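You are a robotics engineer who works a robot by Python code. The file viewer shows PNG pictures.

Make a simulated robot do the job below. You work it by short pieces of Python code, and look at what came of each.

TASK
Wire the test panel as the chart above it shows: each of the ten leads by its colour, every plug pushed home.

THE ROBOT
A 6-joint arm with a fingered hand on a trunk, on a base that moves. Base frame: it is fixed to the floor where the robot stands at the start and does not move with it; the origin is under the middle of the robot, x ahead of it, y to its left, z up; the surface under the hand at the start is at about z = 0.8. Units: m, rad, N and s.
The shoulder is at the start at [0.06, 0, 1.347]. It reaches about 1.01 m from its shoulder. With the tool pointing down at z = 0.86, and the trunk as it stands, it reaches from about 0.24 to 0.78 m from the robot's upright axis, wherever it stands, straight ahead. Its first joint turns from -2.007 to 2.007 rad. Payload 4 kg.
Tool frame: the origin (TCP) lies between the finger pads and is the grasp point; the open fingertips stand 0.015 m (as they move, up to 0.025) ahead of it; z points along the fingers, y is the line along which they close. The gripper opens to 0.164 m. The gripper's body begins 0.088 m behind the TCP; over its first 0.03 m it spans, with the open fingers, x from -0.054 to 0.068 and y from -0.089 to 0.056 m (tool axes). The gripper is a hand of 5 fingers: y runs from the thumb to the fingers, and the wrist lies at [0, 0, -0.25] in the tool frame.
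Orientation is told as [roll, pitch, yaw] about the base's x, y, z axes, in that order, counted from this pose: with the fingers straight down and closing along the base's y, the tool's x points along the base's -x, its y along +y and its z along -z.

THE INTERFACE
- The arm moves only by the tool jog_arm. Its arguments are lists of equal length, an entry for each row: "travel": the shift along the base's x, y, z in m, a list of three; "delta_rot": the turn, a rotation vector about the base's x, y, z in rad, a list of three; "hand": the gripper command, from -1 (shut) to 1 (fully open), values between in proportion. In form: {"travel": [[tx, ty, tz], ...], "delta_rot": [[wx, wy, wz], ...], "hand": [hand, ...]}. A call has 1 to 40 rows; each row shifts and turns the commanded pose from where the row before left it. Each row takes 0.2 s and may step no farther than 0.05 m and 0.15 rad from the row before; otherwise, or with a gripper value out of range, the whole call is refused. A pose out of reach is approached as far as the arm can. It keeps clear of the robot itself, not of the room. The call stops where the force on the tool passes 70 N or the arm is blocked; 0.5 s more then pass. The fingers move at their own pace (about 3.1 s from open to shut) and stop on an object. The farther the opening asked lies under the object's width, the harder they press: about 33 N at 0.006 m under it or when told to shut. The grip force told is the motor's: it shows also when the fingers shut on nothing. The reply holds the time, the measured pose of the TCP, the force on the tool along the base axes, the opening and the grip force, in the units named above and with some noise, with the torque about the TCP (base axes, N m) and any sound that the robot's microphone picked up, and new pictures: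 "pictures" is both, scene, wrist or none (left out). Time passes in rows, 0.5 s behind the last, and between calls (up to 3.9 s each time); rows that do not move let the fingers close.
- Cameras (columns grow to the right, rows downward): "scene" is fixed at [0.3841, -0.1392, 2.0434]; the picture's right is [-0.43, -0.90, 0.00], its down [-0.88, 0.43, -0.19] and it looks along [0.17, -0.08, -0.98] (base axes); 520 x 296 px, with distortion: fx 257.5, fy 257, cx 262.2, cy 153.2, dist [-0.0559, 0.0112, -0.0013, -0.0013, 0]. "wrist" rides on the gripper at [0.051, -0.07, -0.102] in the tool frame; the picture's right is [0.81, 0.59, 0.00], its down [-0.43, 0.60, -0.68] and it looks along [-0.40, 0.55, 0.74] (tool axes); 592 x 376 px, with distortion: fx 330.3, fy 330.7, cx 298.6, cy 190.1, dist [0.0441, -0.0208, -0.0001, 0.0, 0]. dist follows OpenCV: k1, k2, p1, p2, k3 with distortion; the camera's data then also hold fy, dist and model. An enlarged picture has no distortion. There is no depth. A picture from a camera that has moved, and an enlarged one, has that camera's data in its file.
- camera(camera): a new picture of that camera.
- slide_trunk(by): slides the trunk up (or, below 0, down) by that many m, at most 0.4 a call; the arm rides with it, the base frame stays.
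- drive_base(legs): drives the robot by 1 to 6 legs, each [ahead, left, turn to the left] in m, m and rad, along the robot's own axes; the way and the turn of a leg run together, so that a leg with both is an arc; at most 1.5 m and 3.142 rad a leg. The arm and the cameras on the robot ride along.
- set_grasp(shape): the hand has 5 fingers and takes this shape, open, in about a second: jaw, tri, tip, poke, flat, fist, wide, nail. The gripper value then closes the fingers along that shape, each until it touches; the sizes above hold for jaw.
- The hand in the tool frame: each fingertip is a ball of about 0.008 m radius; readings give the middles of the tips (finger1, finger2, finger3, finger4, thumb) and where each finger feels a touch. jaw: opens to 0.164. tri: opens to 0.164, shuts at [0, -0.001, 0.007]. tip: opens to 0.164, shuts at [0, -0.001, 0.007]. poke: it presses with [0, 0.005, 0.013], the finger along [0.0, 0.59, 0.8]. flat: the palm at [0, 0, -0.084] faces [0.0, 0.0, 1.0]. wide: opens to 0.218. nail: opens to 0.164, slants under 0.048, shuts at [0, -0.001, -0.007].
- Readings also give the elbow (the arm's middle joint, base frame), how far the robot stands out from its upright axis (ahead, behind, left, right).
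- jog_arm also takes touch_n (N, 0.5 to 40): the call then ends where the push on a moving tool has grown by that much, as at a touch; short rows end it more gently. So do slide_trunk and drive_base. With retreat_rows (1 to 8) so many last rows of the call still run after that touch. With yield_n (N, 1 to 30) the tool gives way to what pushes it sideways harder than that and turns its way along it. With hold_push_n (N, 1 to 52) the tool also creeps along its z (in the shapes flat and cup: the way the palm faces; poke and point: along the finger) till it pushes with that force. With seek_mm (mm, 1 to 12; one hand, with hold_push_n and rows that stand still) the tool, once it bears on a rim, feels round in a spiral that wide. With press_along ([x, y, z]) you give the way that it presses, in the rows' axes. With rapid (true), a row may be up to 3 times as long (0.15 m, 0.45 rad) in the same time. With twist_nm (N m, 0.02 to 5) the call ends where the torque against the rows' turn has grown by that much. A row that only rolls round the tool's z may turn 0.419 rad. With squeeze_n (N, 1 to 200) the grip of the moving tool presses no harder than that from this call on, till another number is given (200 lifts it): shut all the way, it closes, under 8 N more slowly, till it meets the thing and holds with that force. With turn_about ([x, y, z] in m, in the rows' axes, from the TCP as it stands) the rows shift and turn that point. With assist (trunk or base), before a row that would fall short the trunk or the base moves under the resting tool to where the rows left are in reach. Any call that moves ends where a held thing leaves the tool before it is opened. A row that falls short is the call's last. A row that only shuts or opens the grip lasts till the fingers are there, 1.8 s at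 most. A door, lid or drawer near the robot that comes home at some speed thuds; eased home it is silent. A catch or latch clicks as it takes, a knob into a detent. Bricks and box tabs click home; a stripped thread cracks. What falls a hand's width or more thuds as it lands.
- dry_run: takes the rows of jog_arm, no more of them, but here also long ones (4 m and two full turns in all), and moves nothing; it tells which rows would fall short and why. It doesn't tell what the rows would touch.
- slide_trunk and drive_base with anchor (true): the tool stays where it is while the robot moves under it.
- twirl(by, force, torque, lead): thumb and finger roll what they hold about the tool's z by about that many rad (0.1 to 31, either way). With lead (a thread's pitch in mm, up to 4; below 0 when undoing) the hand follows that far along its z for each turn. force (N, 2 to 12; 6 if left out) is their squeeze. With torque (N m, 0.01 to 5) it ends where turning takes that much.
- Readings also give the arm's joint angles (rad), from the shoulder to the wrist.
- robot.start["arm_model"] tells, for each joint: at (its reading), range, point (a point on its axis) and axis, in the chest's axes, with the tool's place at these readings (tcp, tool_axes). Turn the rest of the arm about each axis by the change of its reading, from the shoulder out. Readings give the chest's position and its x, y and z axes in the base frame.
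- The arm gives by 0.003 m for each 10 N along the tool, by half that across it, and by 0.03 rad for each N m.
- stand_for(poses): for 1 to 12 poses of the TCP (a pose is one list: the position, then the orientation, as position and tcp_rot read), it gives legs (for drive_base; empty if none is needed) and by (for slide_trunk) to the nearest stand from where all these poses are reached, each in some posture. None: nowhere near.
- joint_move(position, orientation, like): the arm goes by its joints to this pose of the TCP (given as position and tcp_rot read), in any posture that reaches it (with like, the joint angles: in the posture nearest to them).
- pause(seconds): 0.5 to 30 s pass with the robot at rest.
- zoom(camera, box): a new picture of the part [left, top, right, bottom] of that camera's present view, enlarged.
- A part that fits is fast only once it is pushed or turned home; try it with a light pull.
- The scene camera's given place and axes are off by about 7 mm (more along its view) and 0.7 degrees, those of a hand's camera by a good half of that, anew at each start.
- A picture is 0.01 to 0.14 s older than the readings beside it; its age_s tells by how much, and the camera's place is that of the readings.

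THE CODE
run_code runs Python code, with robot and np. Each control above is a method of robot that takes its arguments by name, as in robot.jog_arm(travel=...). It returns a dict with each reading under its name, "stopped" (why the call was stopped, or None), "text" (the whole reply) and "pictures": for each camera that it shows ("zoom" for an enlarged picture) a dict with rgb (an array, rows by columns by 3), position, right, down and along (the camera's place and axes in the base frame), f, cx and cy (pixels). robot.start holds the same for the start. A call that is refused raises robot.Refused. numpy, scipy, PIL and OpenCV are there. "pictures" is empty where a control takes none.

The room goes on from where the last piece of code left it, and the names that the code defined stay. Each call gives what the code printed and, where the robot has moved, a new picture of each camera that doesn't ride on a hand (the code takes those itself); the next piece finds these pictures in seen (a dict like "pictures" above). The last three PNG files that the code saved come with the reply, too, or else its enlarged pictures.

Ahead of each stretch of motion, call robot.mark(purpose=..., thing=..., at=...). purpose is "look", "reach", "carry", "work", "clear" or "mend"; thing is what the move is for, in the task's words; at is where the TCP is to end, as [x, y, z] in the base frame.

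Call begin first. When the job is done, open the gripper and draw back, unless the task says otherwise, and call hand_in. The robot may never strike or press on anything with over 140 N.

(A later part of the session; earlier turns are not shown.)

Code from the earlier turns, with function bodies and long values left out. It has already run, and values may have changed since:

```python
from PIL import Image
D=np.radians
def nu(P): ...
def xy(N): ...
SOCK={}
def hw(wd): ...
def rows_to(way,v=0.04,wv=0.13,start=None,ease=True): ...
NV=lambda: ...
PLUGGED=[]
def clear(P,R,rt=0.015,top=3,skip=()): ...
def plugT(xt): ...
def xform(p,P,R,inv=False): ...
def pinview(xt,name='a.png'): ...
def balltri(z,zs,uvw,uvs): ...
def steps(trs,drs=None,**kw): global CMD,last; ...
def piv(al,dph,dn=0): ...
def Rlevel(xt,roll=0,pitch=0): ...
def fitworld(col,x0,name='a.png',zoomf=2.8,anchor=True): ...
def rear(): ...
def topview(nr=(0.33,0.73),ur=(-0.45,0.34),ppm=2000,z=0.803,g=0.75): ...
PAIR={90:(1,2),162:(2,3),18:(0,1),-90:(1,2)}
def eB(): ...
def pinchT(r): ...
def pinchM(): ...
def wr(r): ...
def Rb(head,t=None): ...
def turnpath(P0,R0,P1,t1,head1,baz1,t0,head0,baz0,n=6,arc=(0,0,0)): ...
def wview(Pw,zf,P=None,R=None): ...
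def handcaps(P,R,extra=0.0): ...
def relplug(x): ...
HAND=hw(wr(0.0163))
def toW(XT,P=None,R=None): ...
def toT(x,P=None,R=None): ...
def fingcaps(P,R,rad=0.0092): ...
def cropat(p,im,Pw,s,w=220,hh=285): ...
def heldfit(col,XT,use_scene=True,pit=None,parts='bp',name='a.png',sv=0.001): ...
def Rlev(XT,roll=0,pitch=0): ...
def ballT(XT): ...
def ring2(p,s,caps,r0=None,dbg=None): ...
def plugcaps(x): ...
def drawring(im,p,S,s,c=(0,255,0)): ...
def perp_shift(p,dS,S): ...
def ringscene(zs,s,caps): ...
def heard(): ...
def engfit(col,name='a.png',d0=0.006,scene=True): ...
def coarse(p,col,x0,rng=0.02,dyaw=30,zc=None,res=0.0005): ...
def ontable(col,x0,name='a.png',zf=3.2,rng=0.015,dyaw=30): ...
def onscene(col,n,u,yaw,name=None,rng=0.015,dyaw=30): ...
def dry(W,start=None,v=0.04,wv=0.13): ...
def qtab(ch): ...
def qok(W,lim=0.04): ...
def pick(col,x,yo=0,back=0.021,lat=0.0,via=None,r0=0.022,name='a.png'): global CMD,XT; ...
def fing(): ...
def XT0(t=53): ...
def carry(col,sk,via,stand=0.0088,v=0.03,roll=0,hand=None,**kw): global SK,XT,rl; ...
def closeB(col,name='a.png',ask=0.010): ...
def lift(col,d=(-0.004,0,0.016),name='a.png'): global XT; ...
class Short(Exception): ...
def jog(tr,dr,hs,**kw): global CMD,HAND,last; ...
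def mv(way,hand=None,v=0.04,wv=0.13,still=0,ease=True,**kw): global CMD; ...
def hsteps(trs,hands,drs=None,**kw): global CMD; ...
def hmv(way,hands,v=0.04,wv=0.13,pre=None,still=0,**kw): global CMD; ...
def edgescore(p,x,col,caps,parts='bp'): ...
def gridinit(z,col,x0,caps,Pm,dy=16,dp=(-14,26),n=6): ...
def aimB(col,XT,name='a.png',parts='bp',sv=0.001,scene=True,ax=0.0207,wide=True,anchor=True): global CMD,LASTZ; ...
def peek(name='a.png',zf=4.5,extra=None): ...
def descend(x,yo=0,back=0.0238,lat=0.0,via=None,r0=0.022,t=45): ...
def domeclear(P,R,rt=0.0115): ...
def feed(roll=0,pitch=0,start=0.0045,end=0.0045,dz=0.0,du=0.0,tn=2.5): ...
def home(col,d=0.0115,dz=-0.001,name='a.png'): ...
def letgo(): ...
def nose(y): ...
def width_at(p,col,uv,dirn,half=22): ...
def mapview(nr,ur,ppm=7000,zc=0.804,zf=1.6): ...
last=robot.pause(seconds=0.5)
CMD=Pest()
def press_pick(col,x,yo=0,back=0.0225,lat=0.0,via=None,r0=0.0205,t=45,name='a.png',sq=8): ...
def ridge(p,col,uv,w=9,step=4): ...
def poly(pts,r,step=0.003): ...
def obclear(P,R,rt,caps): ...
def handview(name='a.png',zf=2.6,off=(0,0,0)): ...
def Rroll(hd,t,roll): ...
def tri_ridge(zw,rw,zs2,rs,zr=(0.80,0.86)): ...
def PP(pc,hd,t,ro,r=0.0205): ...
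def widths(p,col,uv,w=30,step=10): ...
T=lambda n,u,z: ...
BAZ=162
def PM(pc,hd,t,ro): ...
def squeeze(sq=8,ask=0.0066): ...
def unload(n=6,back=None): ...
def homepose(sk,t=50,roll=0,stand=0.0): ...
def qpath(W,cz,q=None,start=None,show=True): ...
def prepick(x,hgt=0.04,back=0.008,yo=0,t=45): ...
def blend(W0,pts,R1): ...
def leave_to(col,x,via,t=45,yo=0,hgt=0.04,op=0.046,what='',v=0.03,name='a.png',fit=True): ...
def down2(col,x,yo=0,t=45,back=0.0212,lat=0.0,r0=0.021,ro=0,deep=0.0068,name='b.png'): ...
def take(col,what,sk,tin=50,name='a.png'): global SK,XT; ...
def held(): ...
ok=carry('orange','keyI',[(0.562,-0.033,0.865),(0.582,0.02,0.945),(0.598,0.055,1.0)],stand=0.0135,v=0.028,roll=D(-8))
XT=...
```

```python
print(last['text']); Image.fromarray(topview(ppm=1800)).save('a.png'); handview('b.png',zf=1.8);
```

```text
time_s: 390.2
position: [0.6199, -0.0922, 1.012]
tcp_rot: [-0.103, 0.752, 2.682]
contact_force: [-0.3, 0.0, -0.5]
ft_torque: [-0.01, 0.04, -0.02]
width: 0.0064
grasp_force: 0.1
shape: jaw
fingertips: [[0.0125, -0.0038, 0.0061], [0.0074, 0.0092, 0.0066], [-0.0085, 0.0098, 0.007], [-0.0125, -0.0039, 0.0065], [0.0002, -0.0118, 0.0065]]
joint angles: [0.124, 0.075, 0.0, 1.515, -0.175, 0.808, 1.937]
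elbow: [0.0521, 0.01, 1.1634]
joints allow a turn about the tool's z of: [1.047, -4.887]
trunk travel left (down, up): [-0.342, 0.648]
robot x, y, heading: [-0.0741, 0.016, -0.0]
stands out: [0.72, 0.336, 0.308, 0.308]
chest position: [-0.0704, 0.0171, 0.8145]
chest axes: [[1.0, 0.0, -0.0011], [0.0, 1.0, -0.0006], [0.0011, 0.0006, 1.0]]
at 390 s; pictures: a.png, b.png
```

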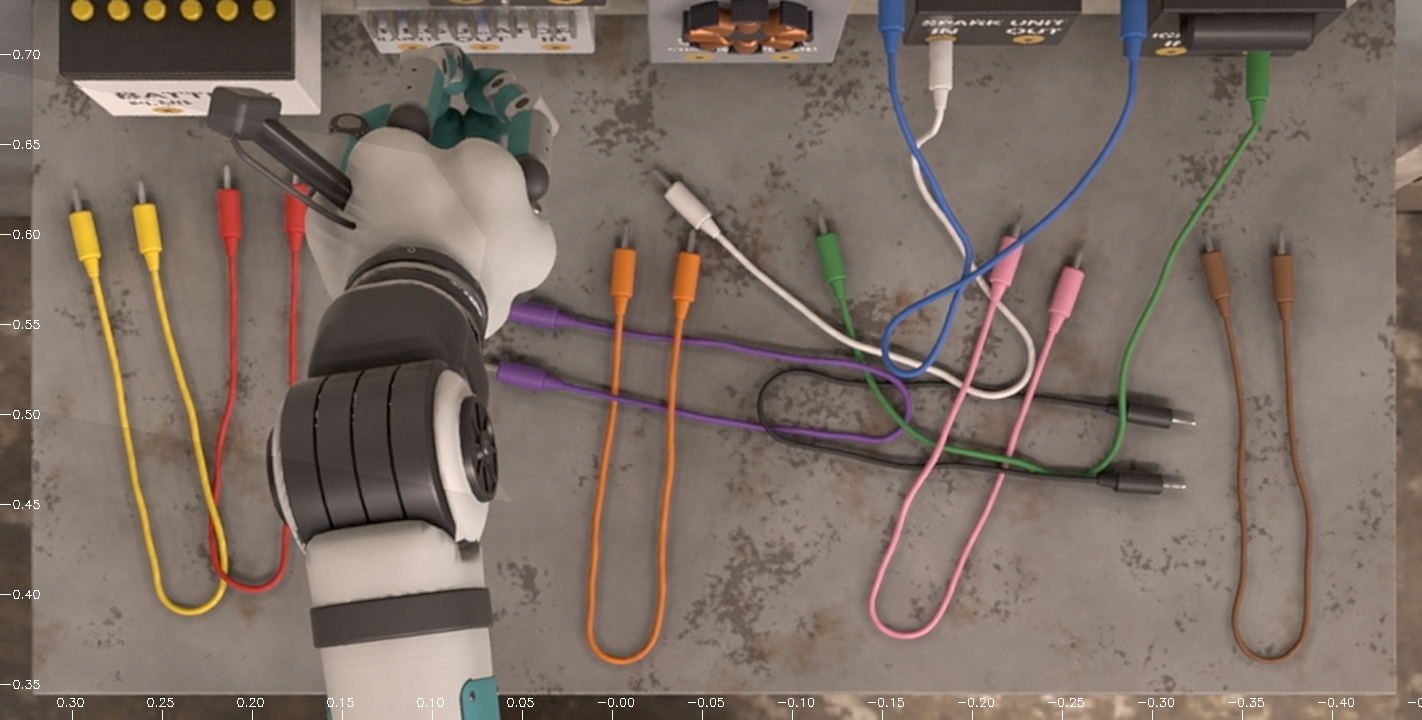

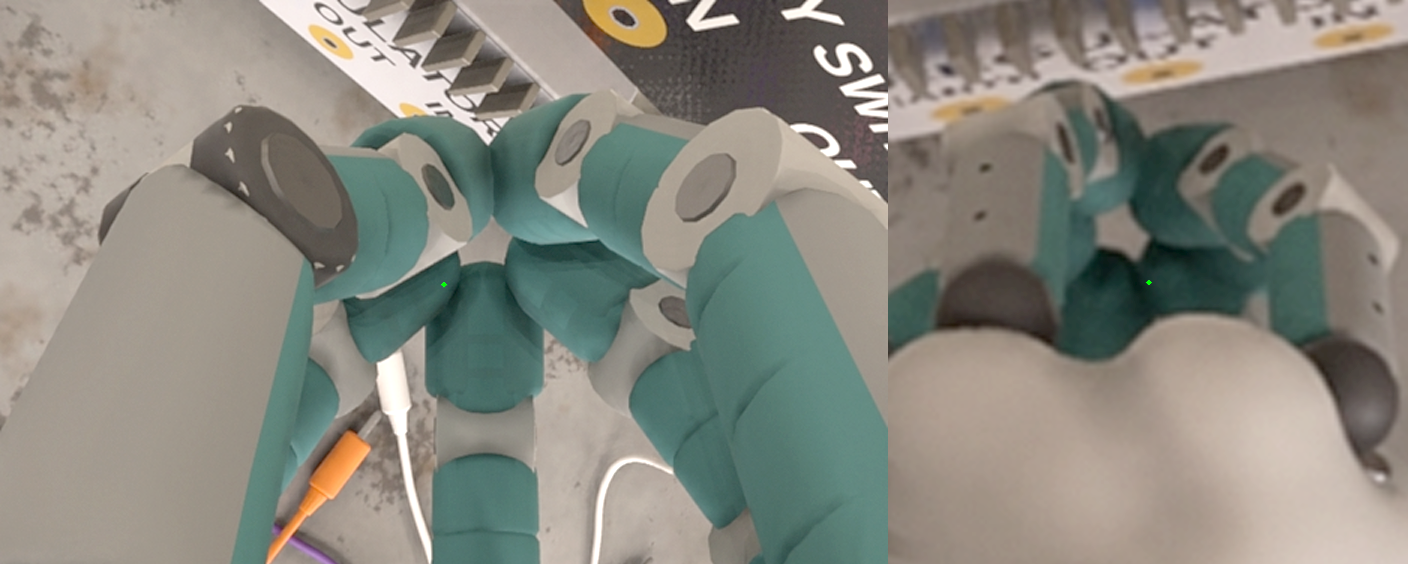

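```python
def held():
    t=last.get('touch'); i,j=PAIR[BAZ]; ok=bool(t and t[i] is not None and t[j] is not None and last['grasp_force']>2.5)
    if not ok: print('NO HOLD')
    return ok
def squeeze(sq=5.5,ask=0.0066):
    hsteps([[0,0,-0.0012],[0,0,-0.001],[0,0,0],[0,0,0]],[hw(ask)]*4,squeeze_n=sq); fing(); return held()
def unload(n=6):
    hsteps([[0,0,0.0012]]*n+[[0,0,0.002],[0,0,0.003],[0,0,0.003]],[HAND]*(n+3),squeeze_n=8); fing(); return held()
def goto_pick(col,x,via,t=45,yo=0,hgt=0.04,op=0.046,what='',v=0.03,name='a.png',purpose='reach'):
    Pp,Rp=prepick(x,hgt,0.008,yo,t); W=blend(CMD,list(via)+[(Pp,)],Rp)
    print('clear',min(clear(P,R,0.028,1)[0] for P,R in rows_to(W,0.015,0.1,start=CMD)[2]))
    if not qok(W): return None
    robot.mark(purpose=purpose,thing=what,at=Pp.tolist())
    hmv(W,[hw(0.02),hw(0.03),hw(0.04),hw(op)],v=v,still=1)
    return ontable(col,x,name,rng=0.008,dyaw=12)[0]
xo2,_=onscene('orange',0.575,-0.042,-8,None,rng=0.008,dyaw=12)
xo2=goto_pick('orange',xo2,[(0.60,0.05,1.0),(0.565,-0.025,0.91)],t=39,what='orange lead, first plug: it stayed on the table',purpose='mend')
ok,xo2=down2('orange',xo2,t=39,back=0.0208)
if ok: ok=squeeze()
```

```text
orange nu [ 0.5764 -0.0413  0.8066] yaw -8.9 [74] 0.95 [0.2 0.1 0.4 0.5 1.7]
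clear (16.5, 'keyk', 'f1.1')
t 392.3 nu [ 0.556  -0.0385  0.8611] err [-0.7 -0.3 -2.1] F [-0.8 -0.5 -1.3] stop None [] q [0.318, -0.038, 0.0, 1.983, -0.119, 0.522, 2.053]
orange nu [ 0.576  -0.0416  0.8071] d [-0.3 -0.2  0.5] yaw -9.4 pitch -3.1 [60] 0.48 [0.1 0.1 0.4 0.5 1.5]
t 395.1 nu [ 0.5634 -0.039   0.8223] F [-3.5  1.4  9.1] stop None []
r [21.1 20.3 18.4 19.1 20.9] z [6.1 7.7 6.1 5.9 6.3] pair gap 24.4 w 0.0248 g 0.0 touch(fwd,left,up) 3:[ -2.1 -11.8  -8.7] 4:[-1.2 13.  -9.1]
orange nu [ 0.5764 -0.0417  0.8073] d [ 0.4 -0.1  0.2] yaw -8.9 pitch -3.9 [39] 0.58 [0.1 0.2 0.4 0.7 1.5]
rel [-20.6   0.9   1.4] Fz 9.1
t 396.2 nu [ 0.5622 -0.0395  0.8178] F [-2.4  0.8  6.5] stop None []
r [ 9.8 11.7 12.4 13.5 11.4] z [4.8 6.8 5.8 5.9 5.9] pair gap 18.9 w 0.0097 g 5.8 touch(fwd,left,up) 3:[ 3.1 -7.6  2.3]
NO HOLD
at 396 s; pictures: scene, a.png, b.png
```

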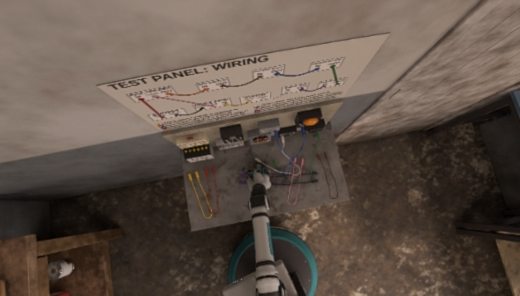

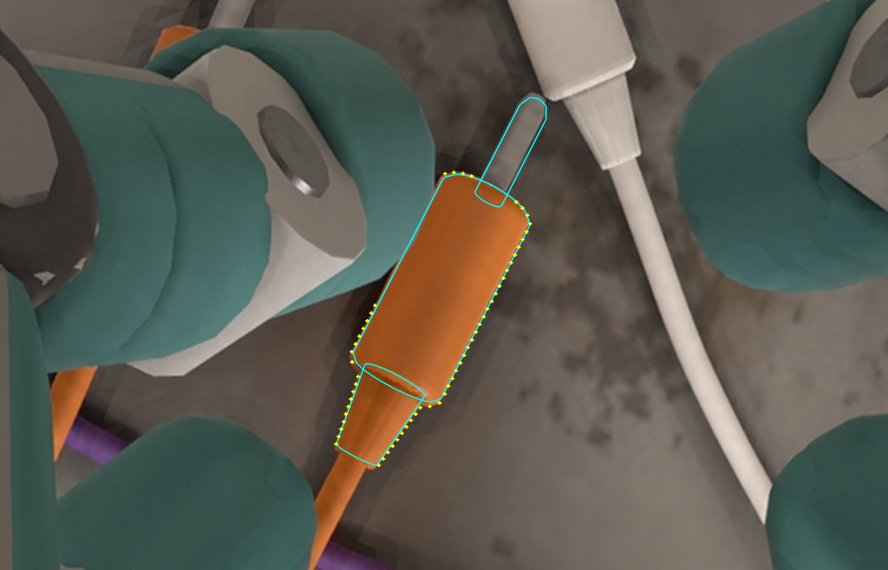

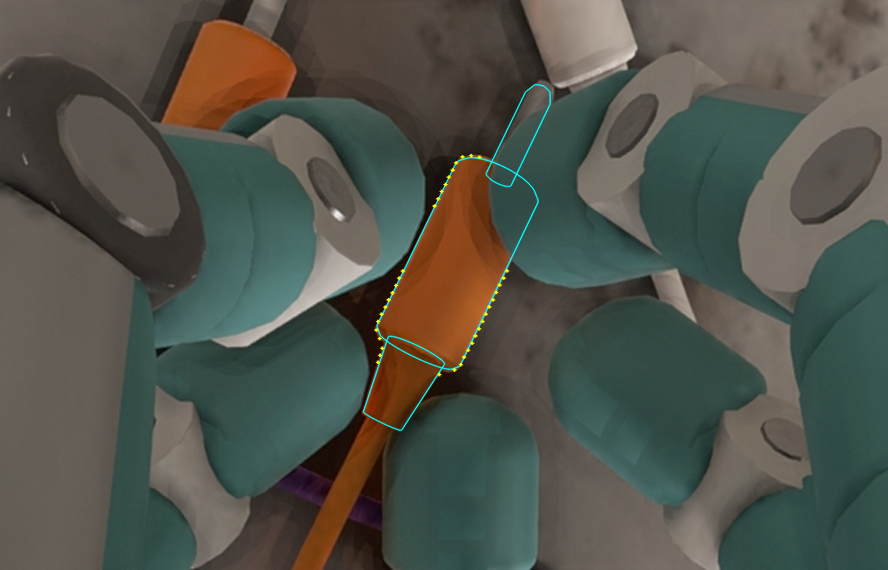

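```python
hsteps([[0,0,0.0012]]*3+[[0,0,0]],[HAND]*4,squeeze_n=8); fing(); print(nu(CMD[0]+CMD[1]@pinchM())); handview('b.png',zf=2.2);
```

```text
t 397.5 nu [ 0.5634 -0.0393  0.8197] F [0.6 1.1 3.4] stop None []
r [12.  12.9 12.2 14.1 11.6] z [7.3 7.3 6.5 7.3 7.4] pair gap 18.3 w 0.0058 g 0.0 touch(fwd,left,up) 3:[ 1.2 -6.9 -2. ] 4:[ 0.9  6.3 -3.2]
[ 0.5604 -0.0384  0.8083]
at 397 s; pictures: scene, b.png
```

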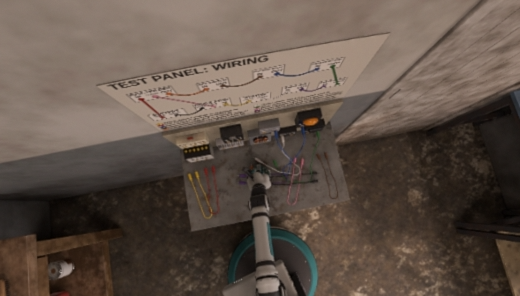

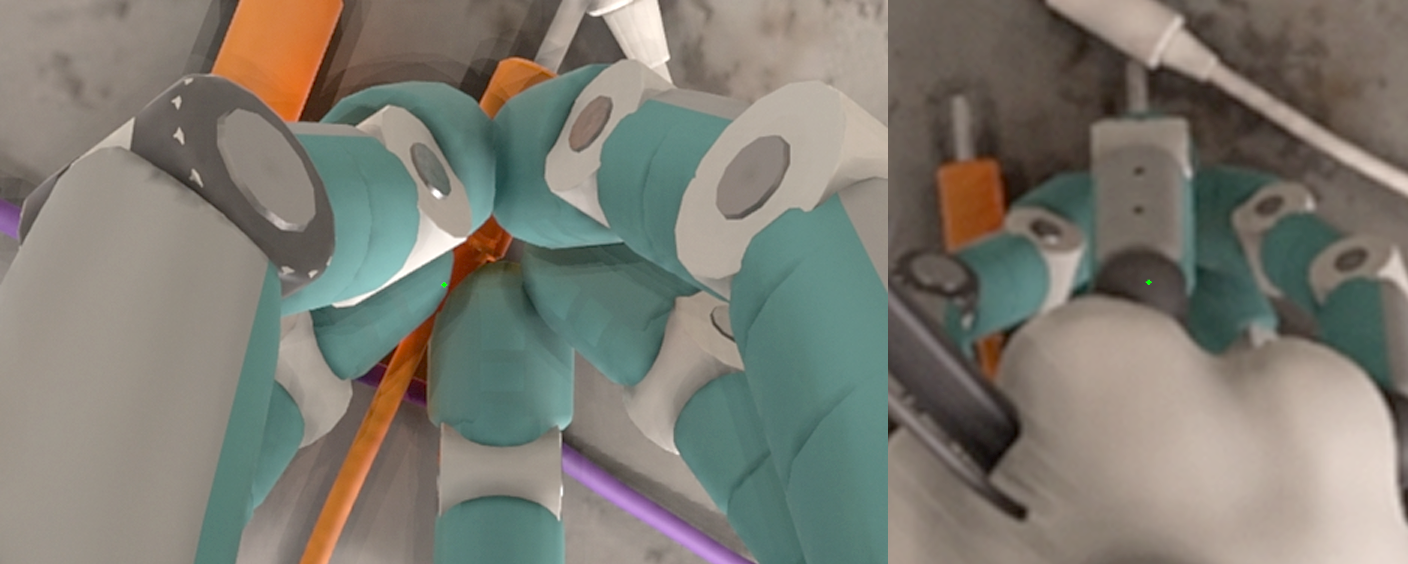

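```python
robot.mark(purpose='carry',thing='orange lead, first plug, to KEY SWITCH IN',at=(SOCK['keyI']-NV()*0.05).tolist())
hsteps([[0,0,0.0015]]*3+[[0,0,0.003],[0,0,0.005],xy([0,0.002,0.006]),xy([0,0.003,0.005])],[HAND]*7); fing(); XT=heldfit('orange',XT0(44),True,name='a.png'); print('in-hand pitch',round(np.degrees(np.arcsin(XT[5])),1),nu(CMD[0]+CMD[1]@pinchM()))
```

```text
t 399.4 nu [ 0.5648 -0.0345  0.8422] F [-0.6 -0.1 -0.5] stop None []
r [11.2 11.8 13.3 13.2 11.7] z [7.4 7.1 7.  7.6 7.6] pair gap 17.6 w 0.0067 g 0.1 touch(fwd,left,up) 3:[ 1.9 -4.4 -0.7] 4:[ 1.1  4.6 -1.1]
held: yaw -10.1 pitch -7.1 pinch [-19.   -0.4   1. ] [35, 19] 0.26 [0.1 0.3 0.7 0.4 0.8] [ 0.9 -0.6  0.2]
in-hand pitch 45.9 [ 0.5617 -0.0339  0.8303]
at 399 s; pictures: scene, a.png
```

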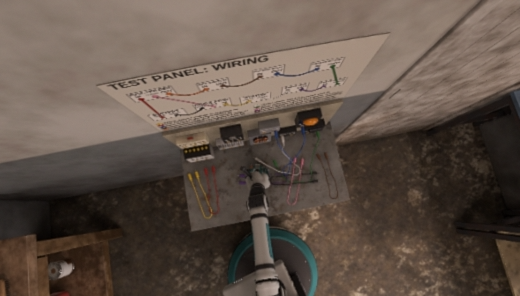

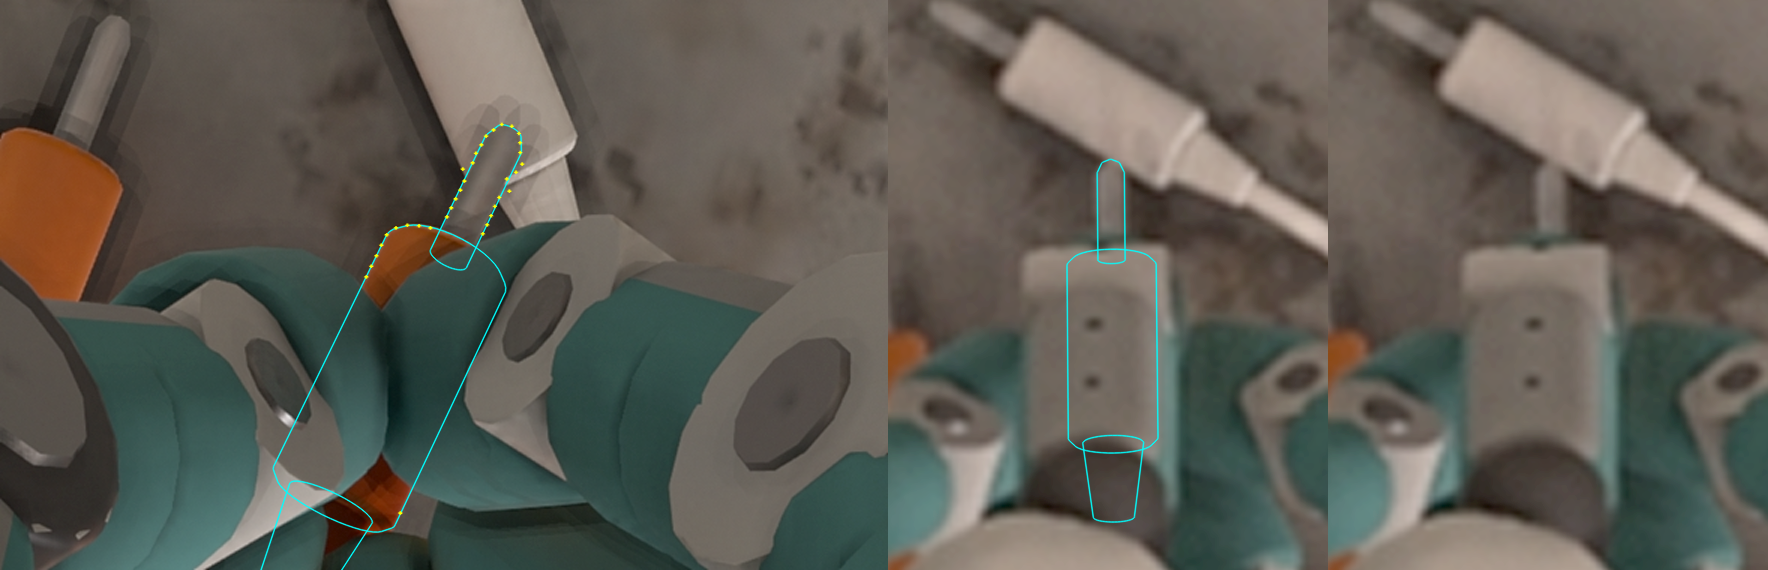

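```python
def held():
    t=last.get('touch'); i,j=PAIR[BAZ]; ok=bool(t and t[i] is not None and t[j] is not None)
    if not ok: print('NO HOLD')
    return ok
ok=carry('orange','keyI',[(0.565,-0.022,0.875),(0.582,0.02,0.945),(0.598,0.055,1.0)],stand=0.0135,v=0.022,roll=D(-8))
if ok and held(): XT,rl=aimB('orange',XT)
```

```text
clear (21.2, 'keyk', 'f1.1') home [(4.6, 'keyk', 'f2.1'), (5.4, 'key', 'f1.1')]
t 402.3 nu [0.6234 0.0639 1.0138] err [-0.4 -0.5 -0.6] F [1.2 0.1 0.2] stop None []
r [11.2 12.5 11.6 11.9 11.7] z [7.4 7.7 7.9 7.3 7.6] pair gap 15.5 w 0.0067 g 0.2 touch(fwd,left,up) 3:[-0.2 -3.3 -1.8] 4:[ 0.7  3.2 -1.2]
cands [(np.float64(35.3), [-1.8, -3.3]), (np.float64(34.7), [-0.8, -1.8]), (np.float64(34.7), [-0.8, -1.8]), (np.float64(34.1), [-0.2, -1.0]), (np.float64(20.1), [7.3, 11.2])]
ring [-0.3 -1.5  0.7] 96 scene [-0.2 -0.1 -0.1] 0.91 | ball rel [-12.1   0.8  -1.8] yaw 0.7 pitch 0.6 pinch [-19.3   0.7   3. ] [35, 37] 0.29 [0.1 0.2 0.4 0.5 0.9] sh [-0.1 -0.1 -0. ]
at 402 s; pictures: scene, a.png
```

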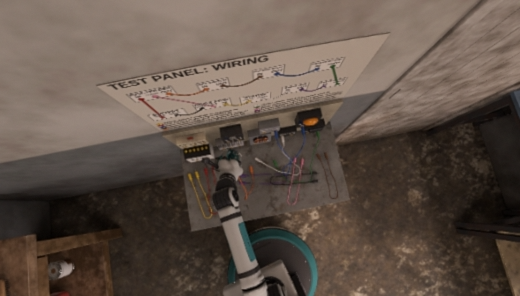

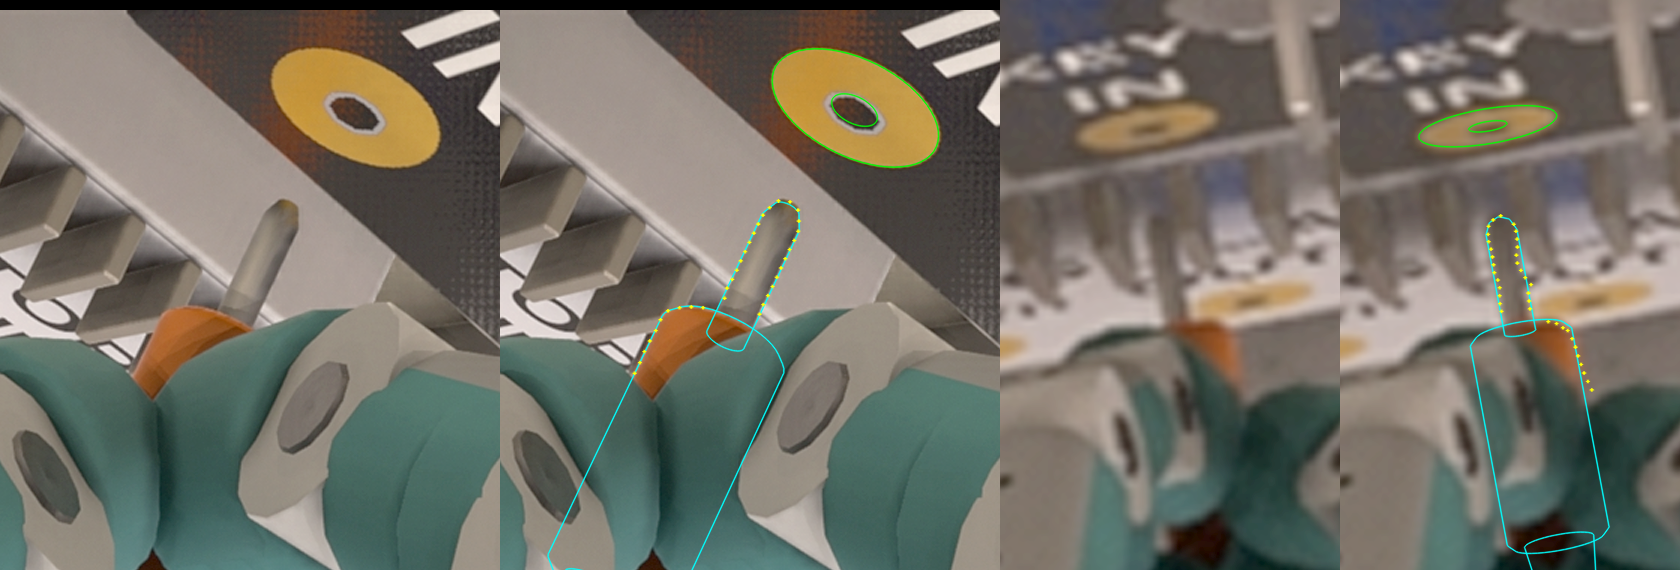

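```python
robot.mark(purpose='work',thing='orange plug: push into KEY SWITCH IN',at=(SOCK['keyI']-NV()*0.03).tolist())
feed(D(-8),D(0.8),dz=0.0003); engfit('orange','a.png',0.009);
```

```text
t 405.1 nu [0.6368 0.0636 1.0158] F [ 0.6 -0.3 -0.5] stop stopped in row 10: the force on the tool changed by as much  []
r [11.2 12.5 12.2 11.9 11.7] z [7.4 7.7 6.9 7.3 7.6] pair gap 15.0 w 0.0066 g 0.0 touch(fwd,left,up) 3:[ 1.1 -2.7 -3. ] 4:[ 2.1  2.4 -2.5]
ball [ 0.9 -1.8  0.8]
gap 10.3 yaw -1.5 pitch 0.8 pinch rel [-42.5   1.8   2.1] ring [-1.2 -2.6  0.8] 80 [10, 11] [0.2 0.4 0.6 1.  1.6]
at 405 s; pictures: scene, a.png
```

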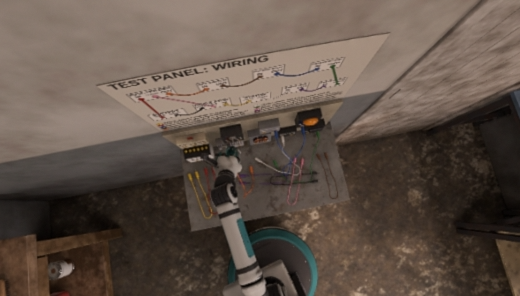

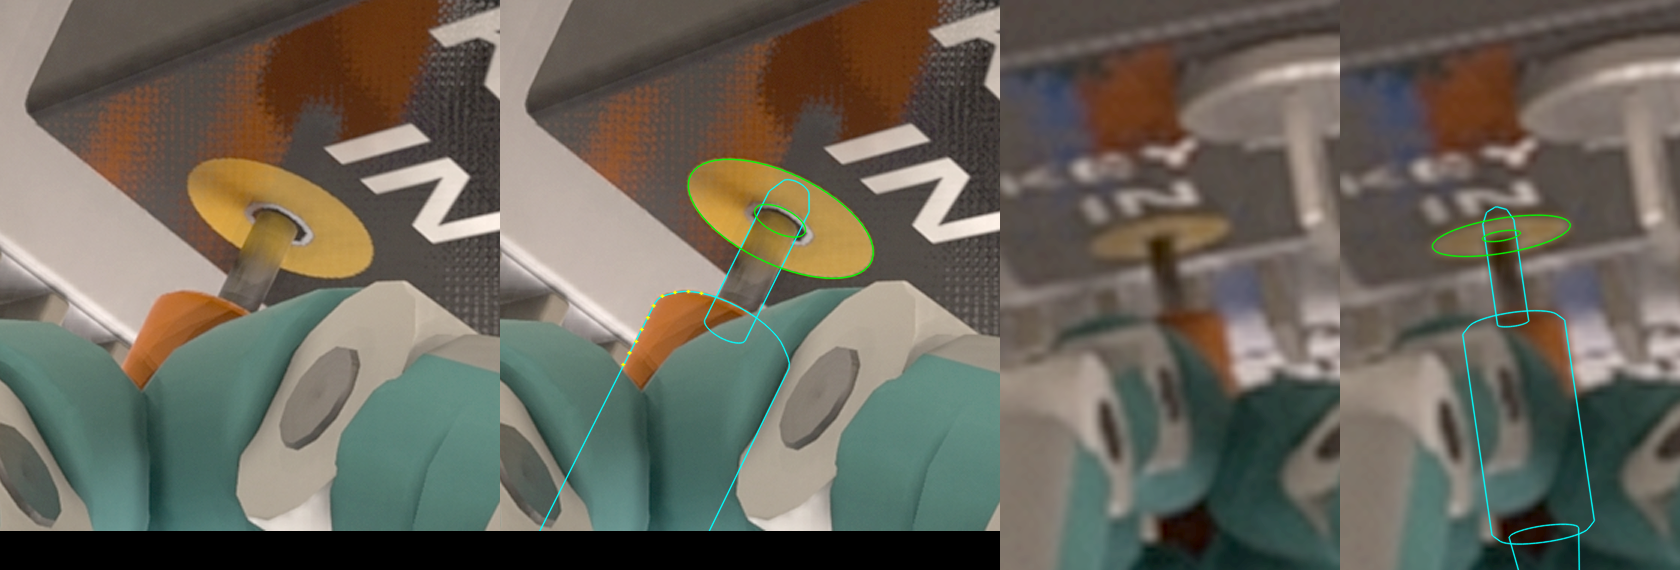

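```python
mv([(CMD[0]+xy([0.0055,-0.0008,-0.0012]),CMD[1])],v=0.0015,ease=False,touch_n=9); fing(); g,xe=engfit('orange','a.png',0.0065)
```

```text
t 406.2 nu [0.6407 0.0638 1.0149] err [-1.6  1.   0.3] F [-4.2 -0.1  0. ] stop None []
r [11.2 12.  12.2 11.9 11.7] z [7.4 6.5 6.9 7.3 7.6] pair gap 15.0 w 0.0066 g 0.1 touch(fwd,left,up) 3:[ 1.2 -3.9 -2.7] 4:[ 2.3  2.8 -3.2]
gap 7.4 yaw -0.0 pitch 1.1 pinch rel [-39.2   0.7   1.6] ring [-0.6 -1.4  0.4] 59 [9, 10] [0.2 0.4 0.6 1.2 1.9]
at 406 s; pictures: scene, a.png
```

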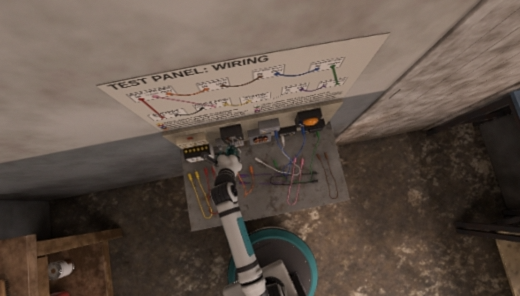

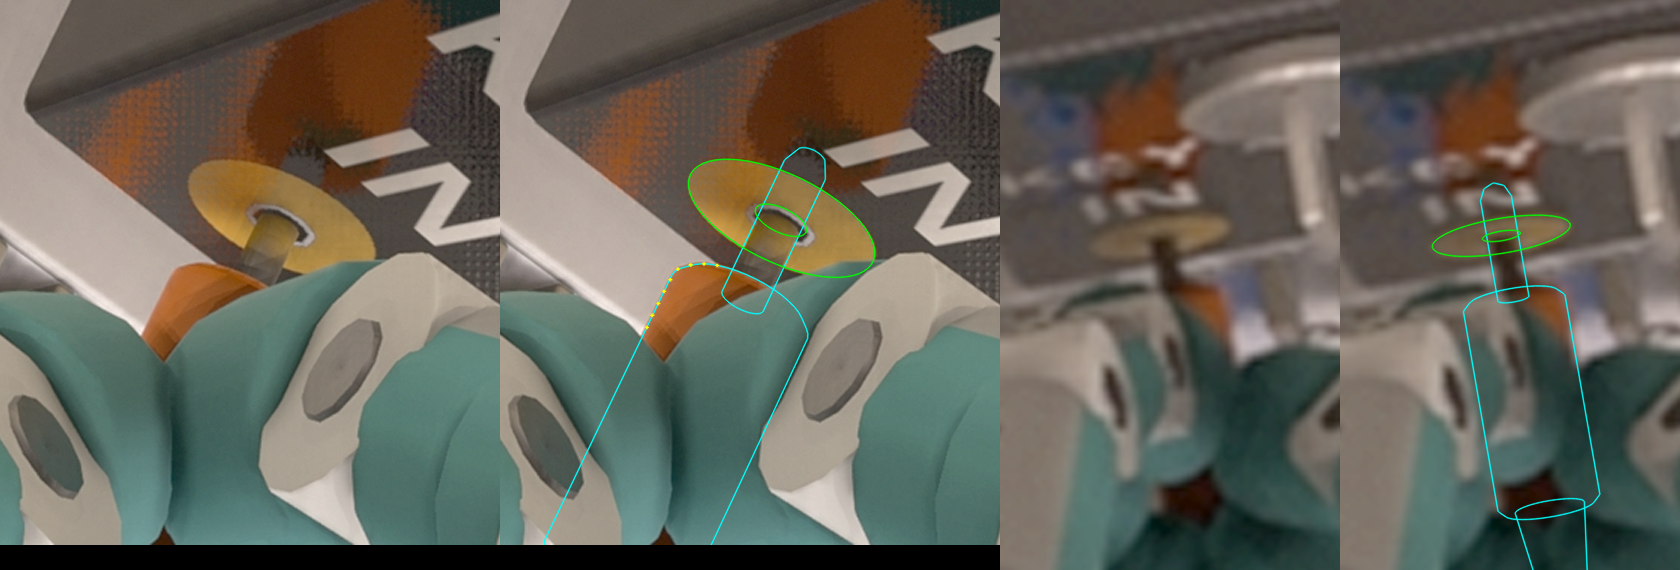

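```python
mv([(CMD[0]+xy([0.008,0,-0.0026]),CMD[1])],v=0.002,ease=False,touch_n=14); fing(); g,xe=engfit('orange','a.png',0.0035)
```

```text
t 407.9 nu [0.6426 0.0629 1.0154] err [-7.8  0.   3.4] F [-6.9 -0.5  0. ] stop stopped in row 5: the force on the tool changed by as much as was asked; the commanded pose now lies on the row's line, as far along as the tool got []
r [11.2 12.  12.2 12.5 11.7] z [7.4 6.5 6.9 6.5 7.6] pair gap 15.3 w 0.0067 g 0.1 touch(fwd,left,up) 3:[ 1.3 -2.4 -4.3] 4:[ 1.8  2.9 -4.6]
gap 6.7 yaw 0.5 pitch 0.5 pinch rel [-38.1   0.3   1.9] ring [-0.4 -1.8  0.8] 45 [9, 8] [0.2 0.4 0.6 1.3 1.9]
at 408 s; pictures: scene, a.png
```

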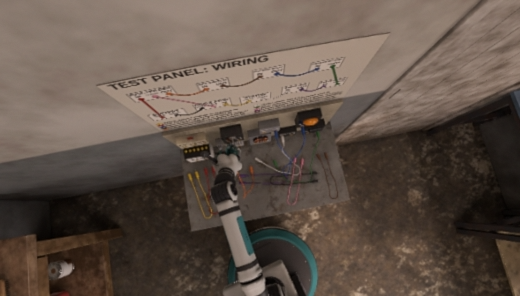

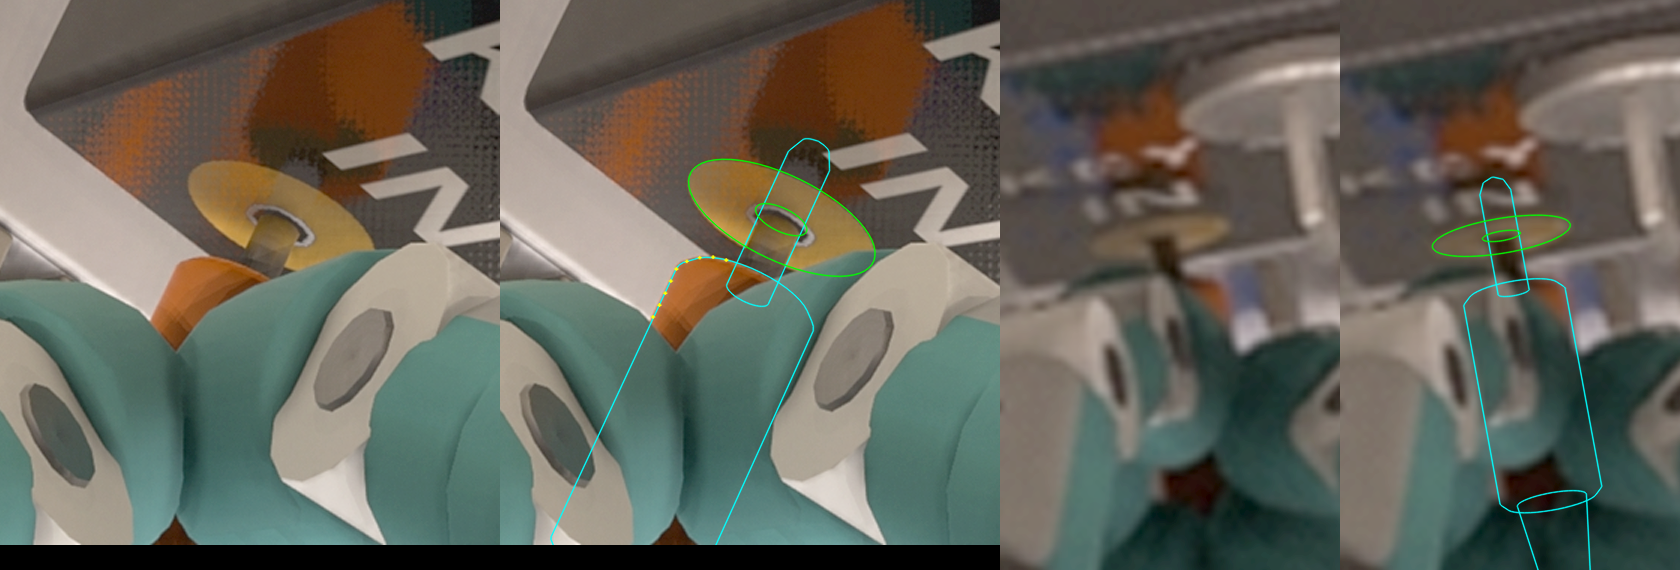

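```python
hsteps([xy([-0.003,0,0]),xy([0,0,-0.002]),xy([0,0,-0.0012]),[0,0,0],[0,0,0],[0,0,0]],[hw(0.019)]*3+[hw(0.0066)]*3,squeeze_n=8); fing(); g,xe=engfit('orange','a.png',0.0065)
```

```text
t 410.7 nu [0.6407 0.0631 1.0114] F [-3.5 -0.  -0.7] stop None []
r [ 9.2  8.7 12.8 12.9 10.1] z [4.5 5.  4.7 5.4 4.9] pair gap 16.7 w 0.0116 g 8.4 touch(fwd,left,up) 3:[ 1.6 -4.9  2.1] 4:[3.4 4.1 1.9]
gap 6.5 yaw -0.8 pitch -1.2 pinch rel [-40.4   0.3  -0.7] ring [-1.2 -2.   0.5] 70 [14, 16] [0.1 0.3 0.6 1.  1.7]
at 411 s; pictures: scene, a.png
```

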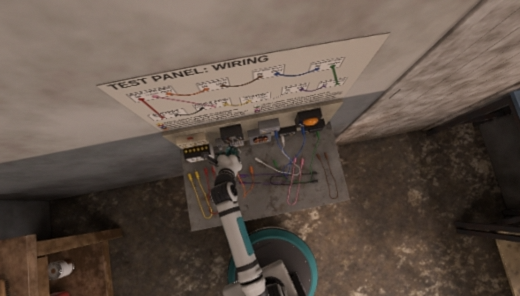

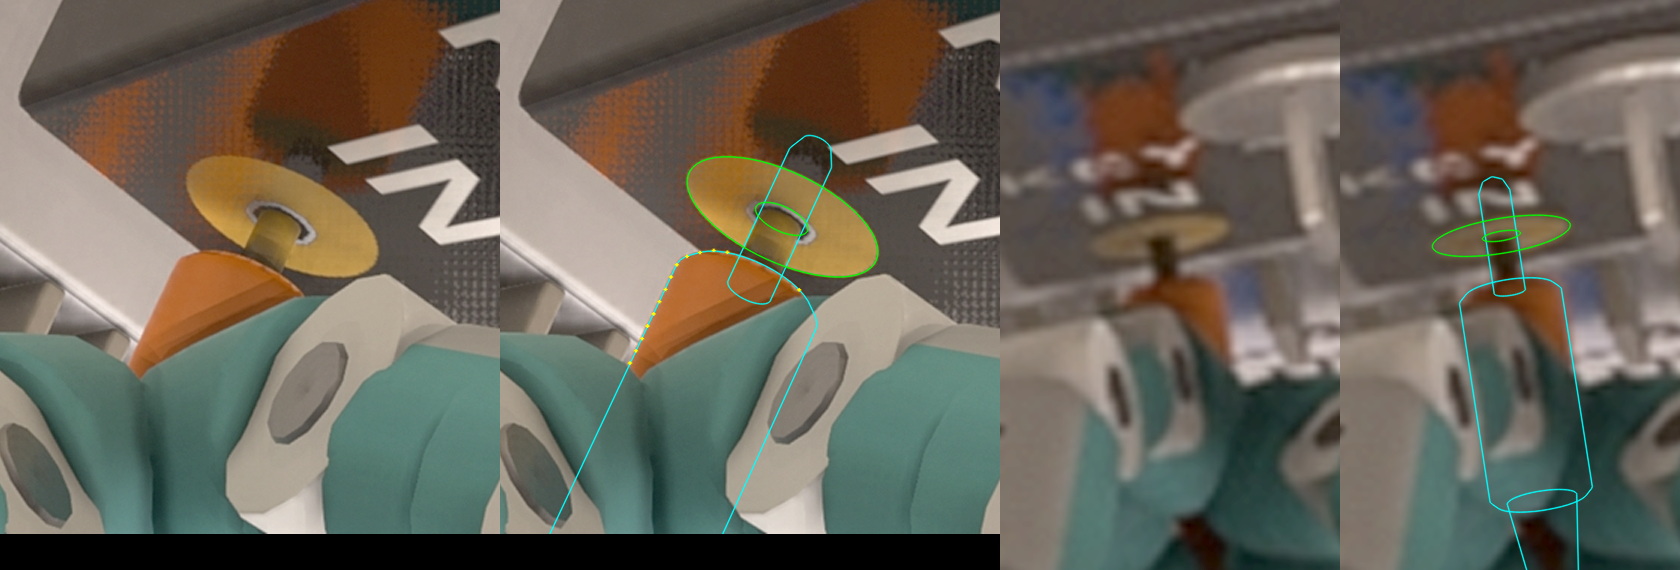

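```python
def shove(col,d,dz=-0.002,du=0.0,tn=24,name='a.png',pull=True):
    mv([(CMD[0]+xy([d*0.35,du*0.5,dz*0.25]),CMD[1]),(CMD[0]+xy([d,du,dz]),CMD[1])],v=0.0025,ease=False,touch_n=tn); fing(); sn=bool(heard())
    if sn and pull:
        F=-nu(last['contact_force'])[0]; mv([(CMD[0]-NV()*(F*0.00045+0.0045)+[0,0,F*0.00008],CMD[1])],v=0.005,ease=False); fing()
    g,xe=engfit(col,name,0.0008 if sn else 0.003); return sn
sn=shove('orange',0.0135,-0.0018)
```

```text
t 412.2 nu [0.6512 0.0628 1.0117] err [-3.  -0.3  2.1] F [-10.9  -0.5   0.8] stop None ['heard: snap']
r [ 9.5  8.1 12.8 13.3 10.1] z [5.6 4.3 5.8 4.9 4.9] pair gap 18.2 w 0.0116 g 7.9 touch(fwd,left,up) 3:[ 0.4 -6.1  1.4] 4:[1.3 4.5 0.6]
t 413.1 nu [0.6474 0.0626 1.0111] err [ 2.7 -0.5  0.6] F [ 2.4 -0.2  2.3] stop None []
r [11.4  9.1 11.9 12.3 10.1] z [5.7 5.1 5.5 4.2 4.9] pair gap 17.9 w 0.0101 g 7.7 touch(fwd,left,up) 3:[ 1.5 -5.4 -0.3] 4:[2.8 4.8 1. ]
gap -1.1 yaw 6.6 pitch -7.9 pinch rel [-33.9  -1.6   0.7] ring [0. 0. 0.] 9 [17, 19] [0.2 0.3 0.4 1.3 2. ]
at 413 s; pictures: scene, a.png
```

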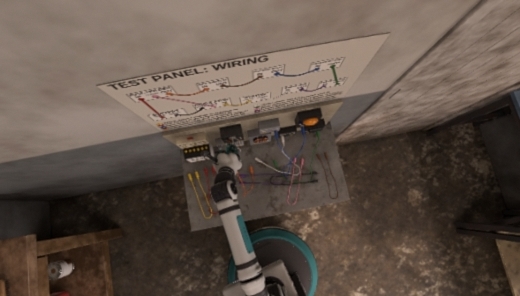

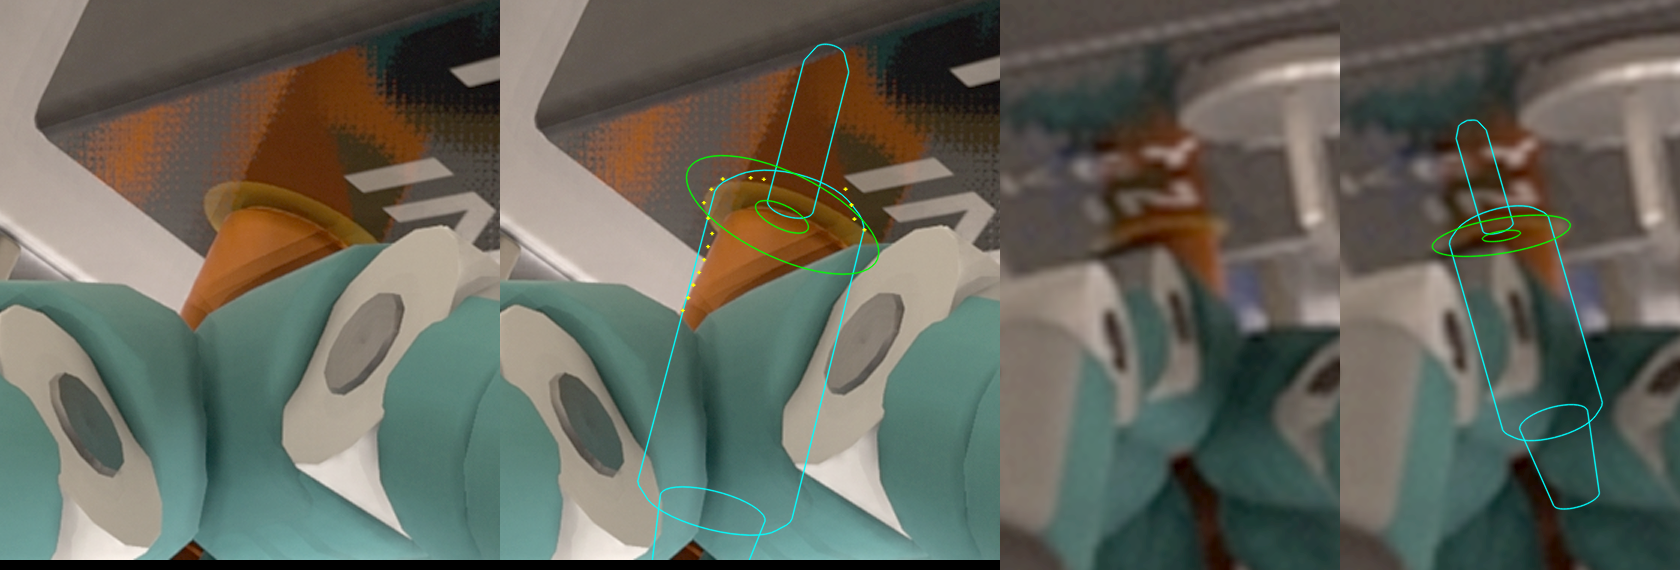

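```python
PLUGGED.append('keyI'); Image.fromarray(topview((0.36,0.70),(-0.30,0.26),2400)).save('a.png')
```

```text
at 413 s; pictures: a.png
```

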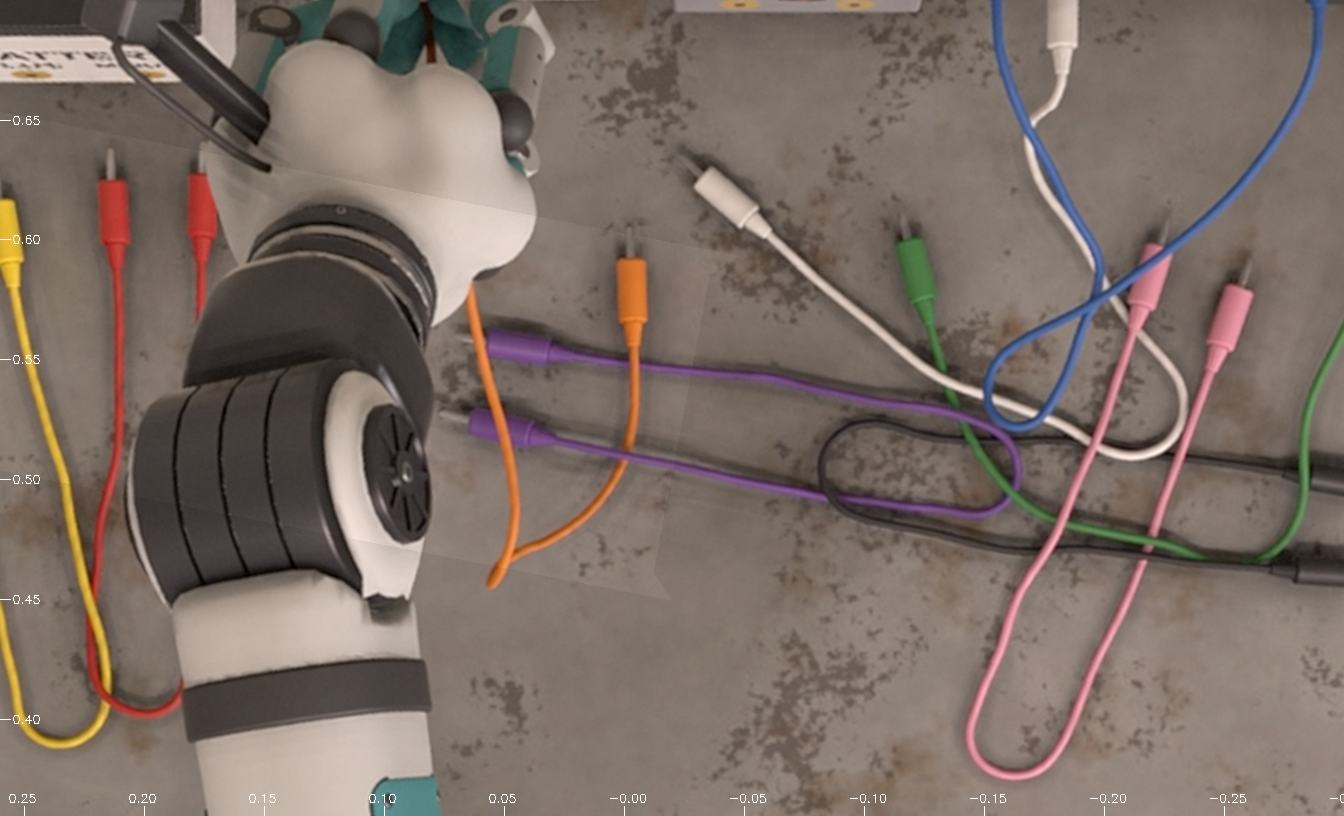

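```python
xo1,_=onscene('orange',0.578,-0.004,0,None,rng=0.008,dyaw=12)
xo1=leave_to('orange',xo1,[(0.585,0.02,1.03),(0.555,-0.018,0.97),(0.555,-0.012,0.91)],t=27,what='orange lead, second plug',v=0.025,op=0.05)
Image.fromarray(topview((0.40,0.70),(-0.15,0.20),2600)).save('b.png')
```

```text
orange nu [ 0.5789 -0.0033  0.8065] yaw 2.1 [75] 0.77 [0.2 0.1 0.4 0.4 1.7]
clear (13.0, 'keyk', 'f1.0')
t 416.5 nu [ 0.563  -0.0045  0.8606] err [ 0.7 -0.6 -0.3] F [-0.8  0.4  0.3] stop None [] q [0.304, 0.072, 0.0, 1.792, 0.063, 0.799, 1.758]
orange nu [ 0.5779 -0.0046  0.8073] d [-1.  -1.3  0.7] yaw -0.4 pitch -4.0 [76] 0.39 [0.1 0.1 0.3 0.4 1.3]
at 417 s; pictures: scene, a.png, b.png
```

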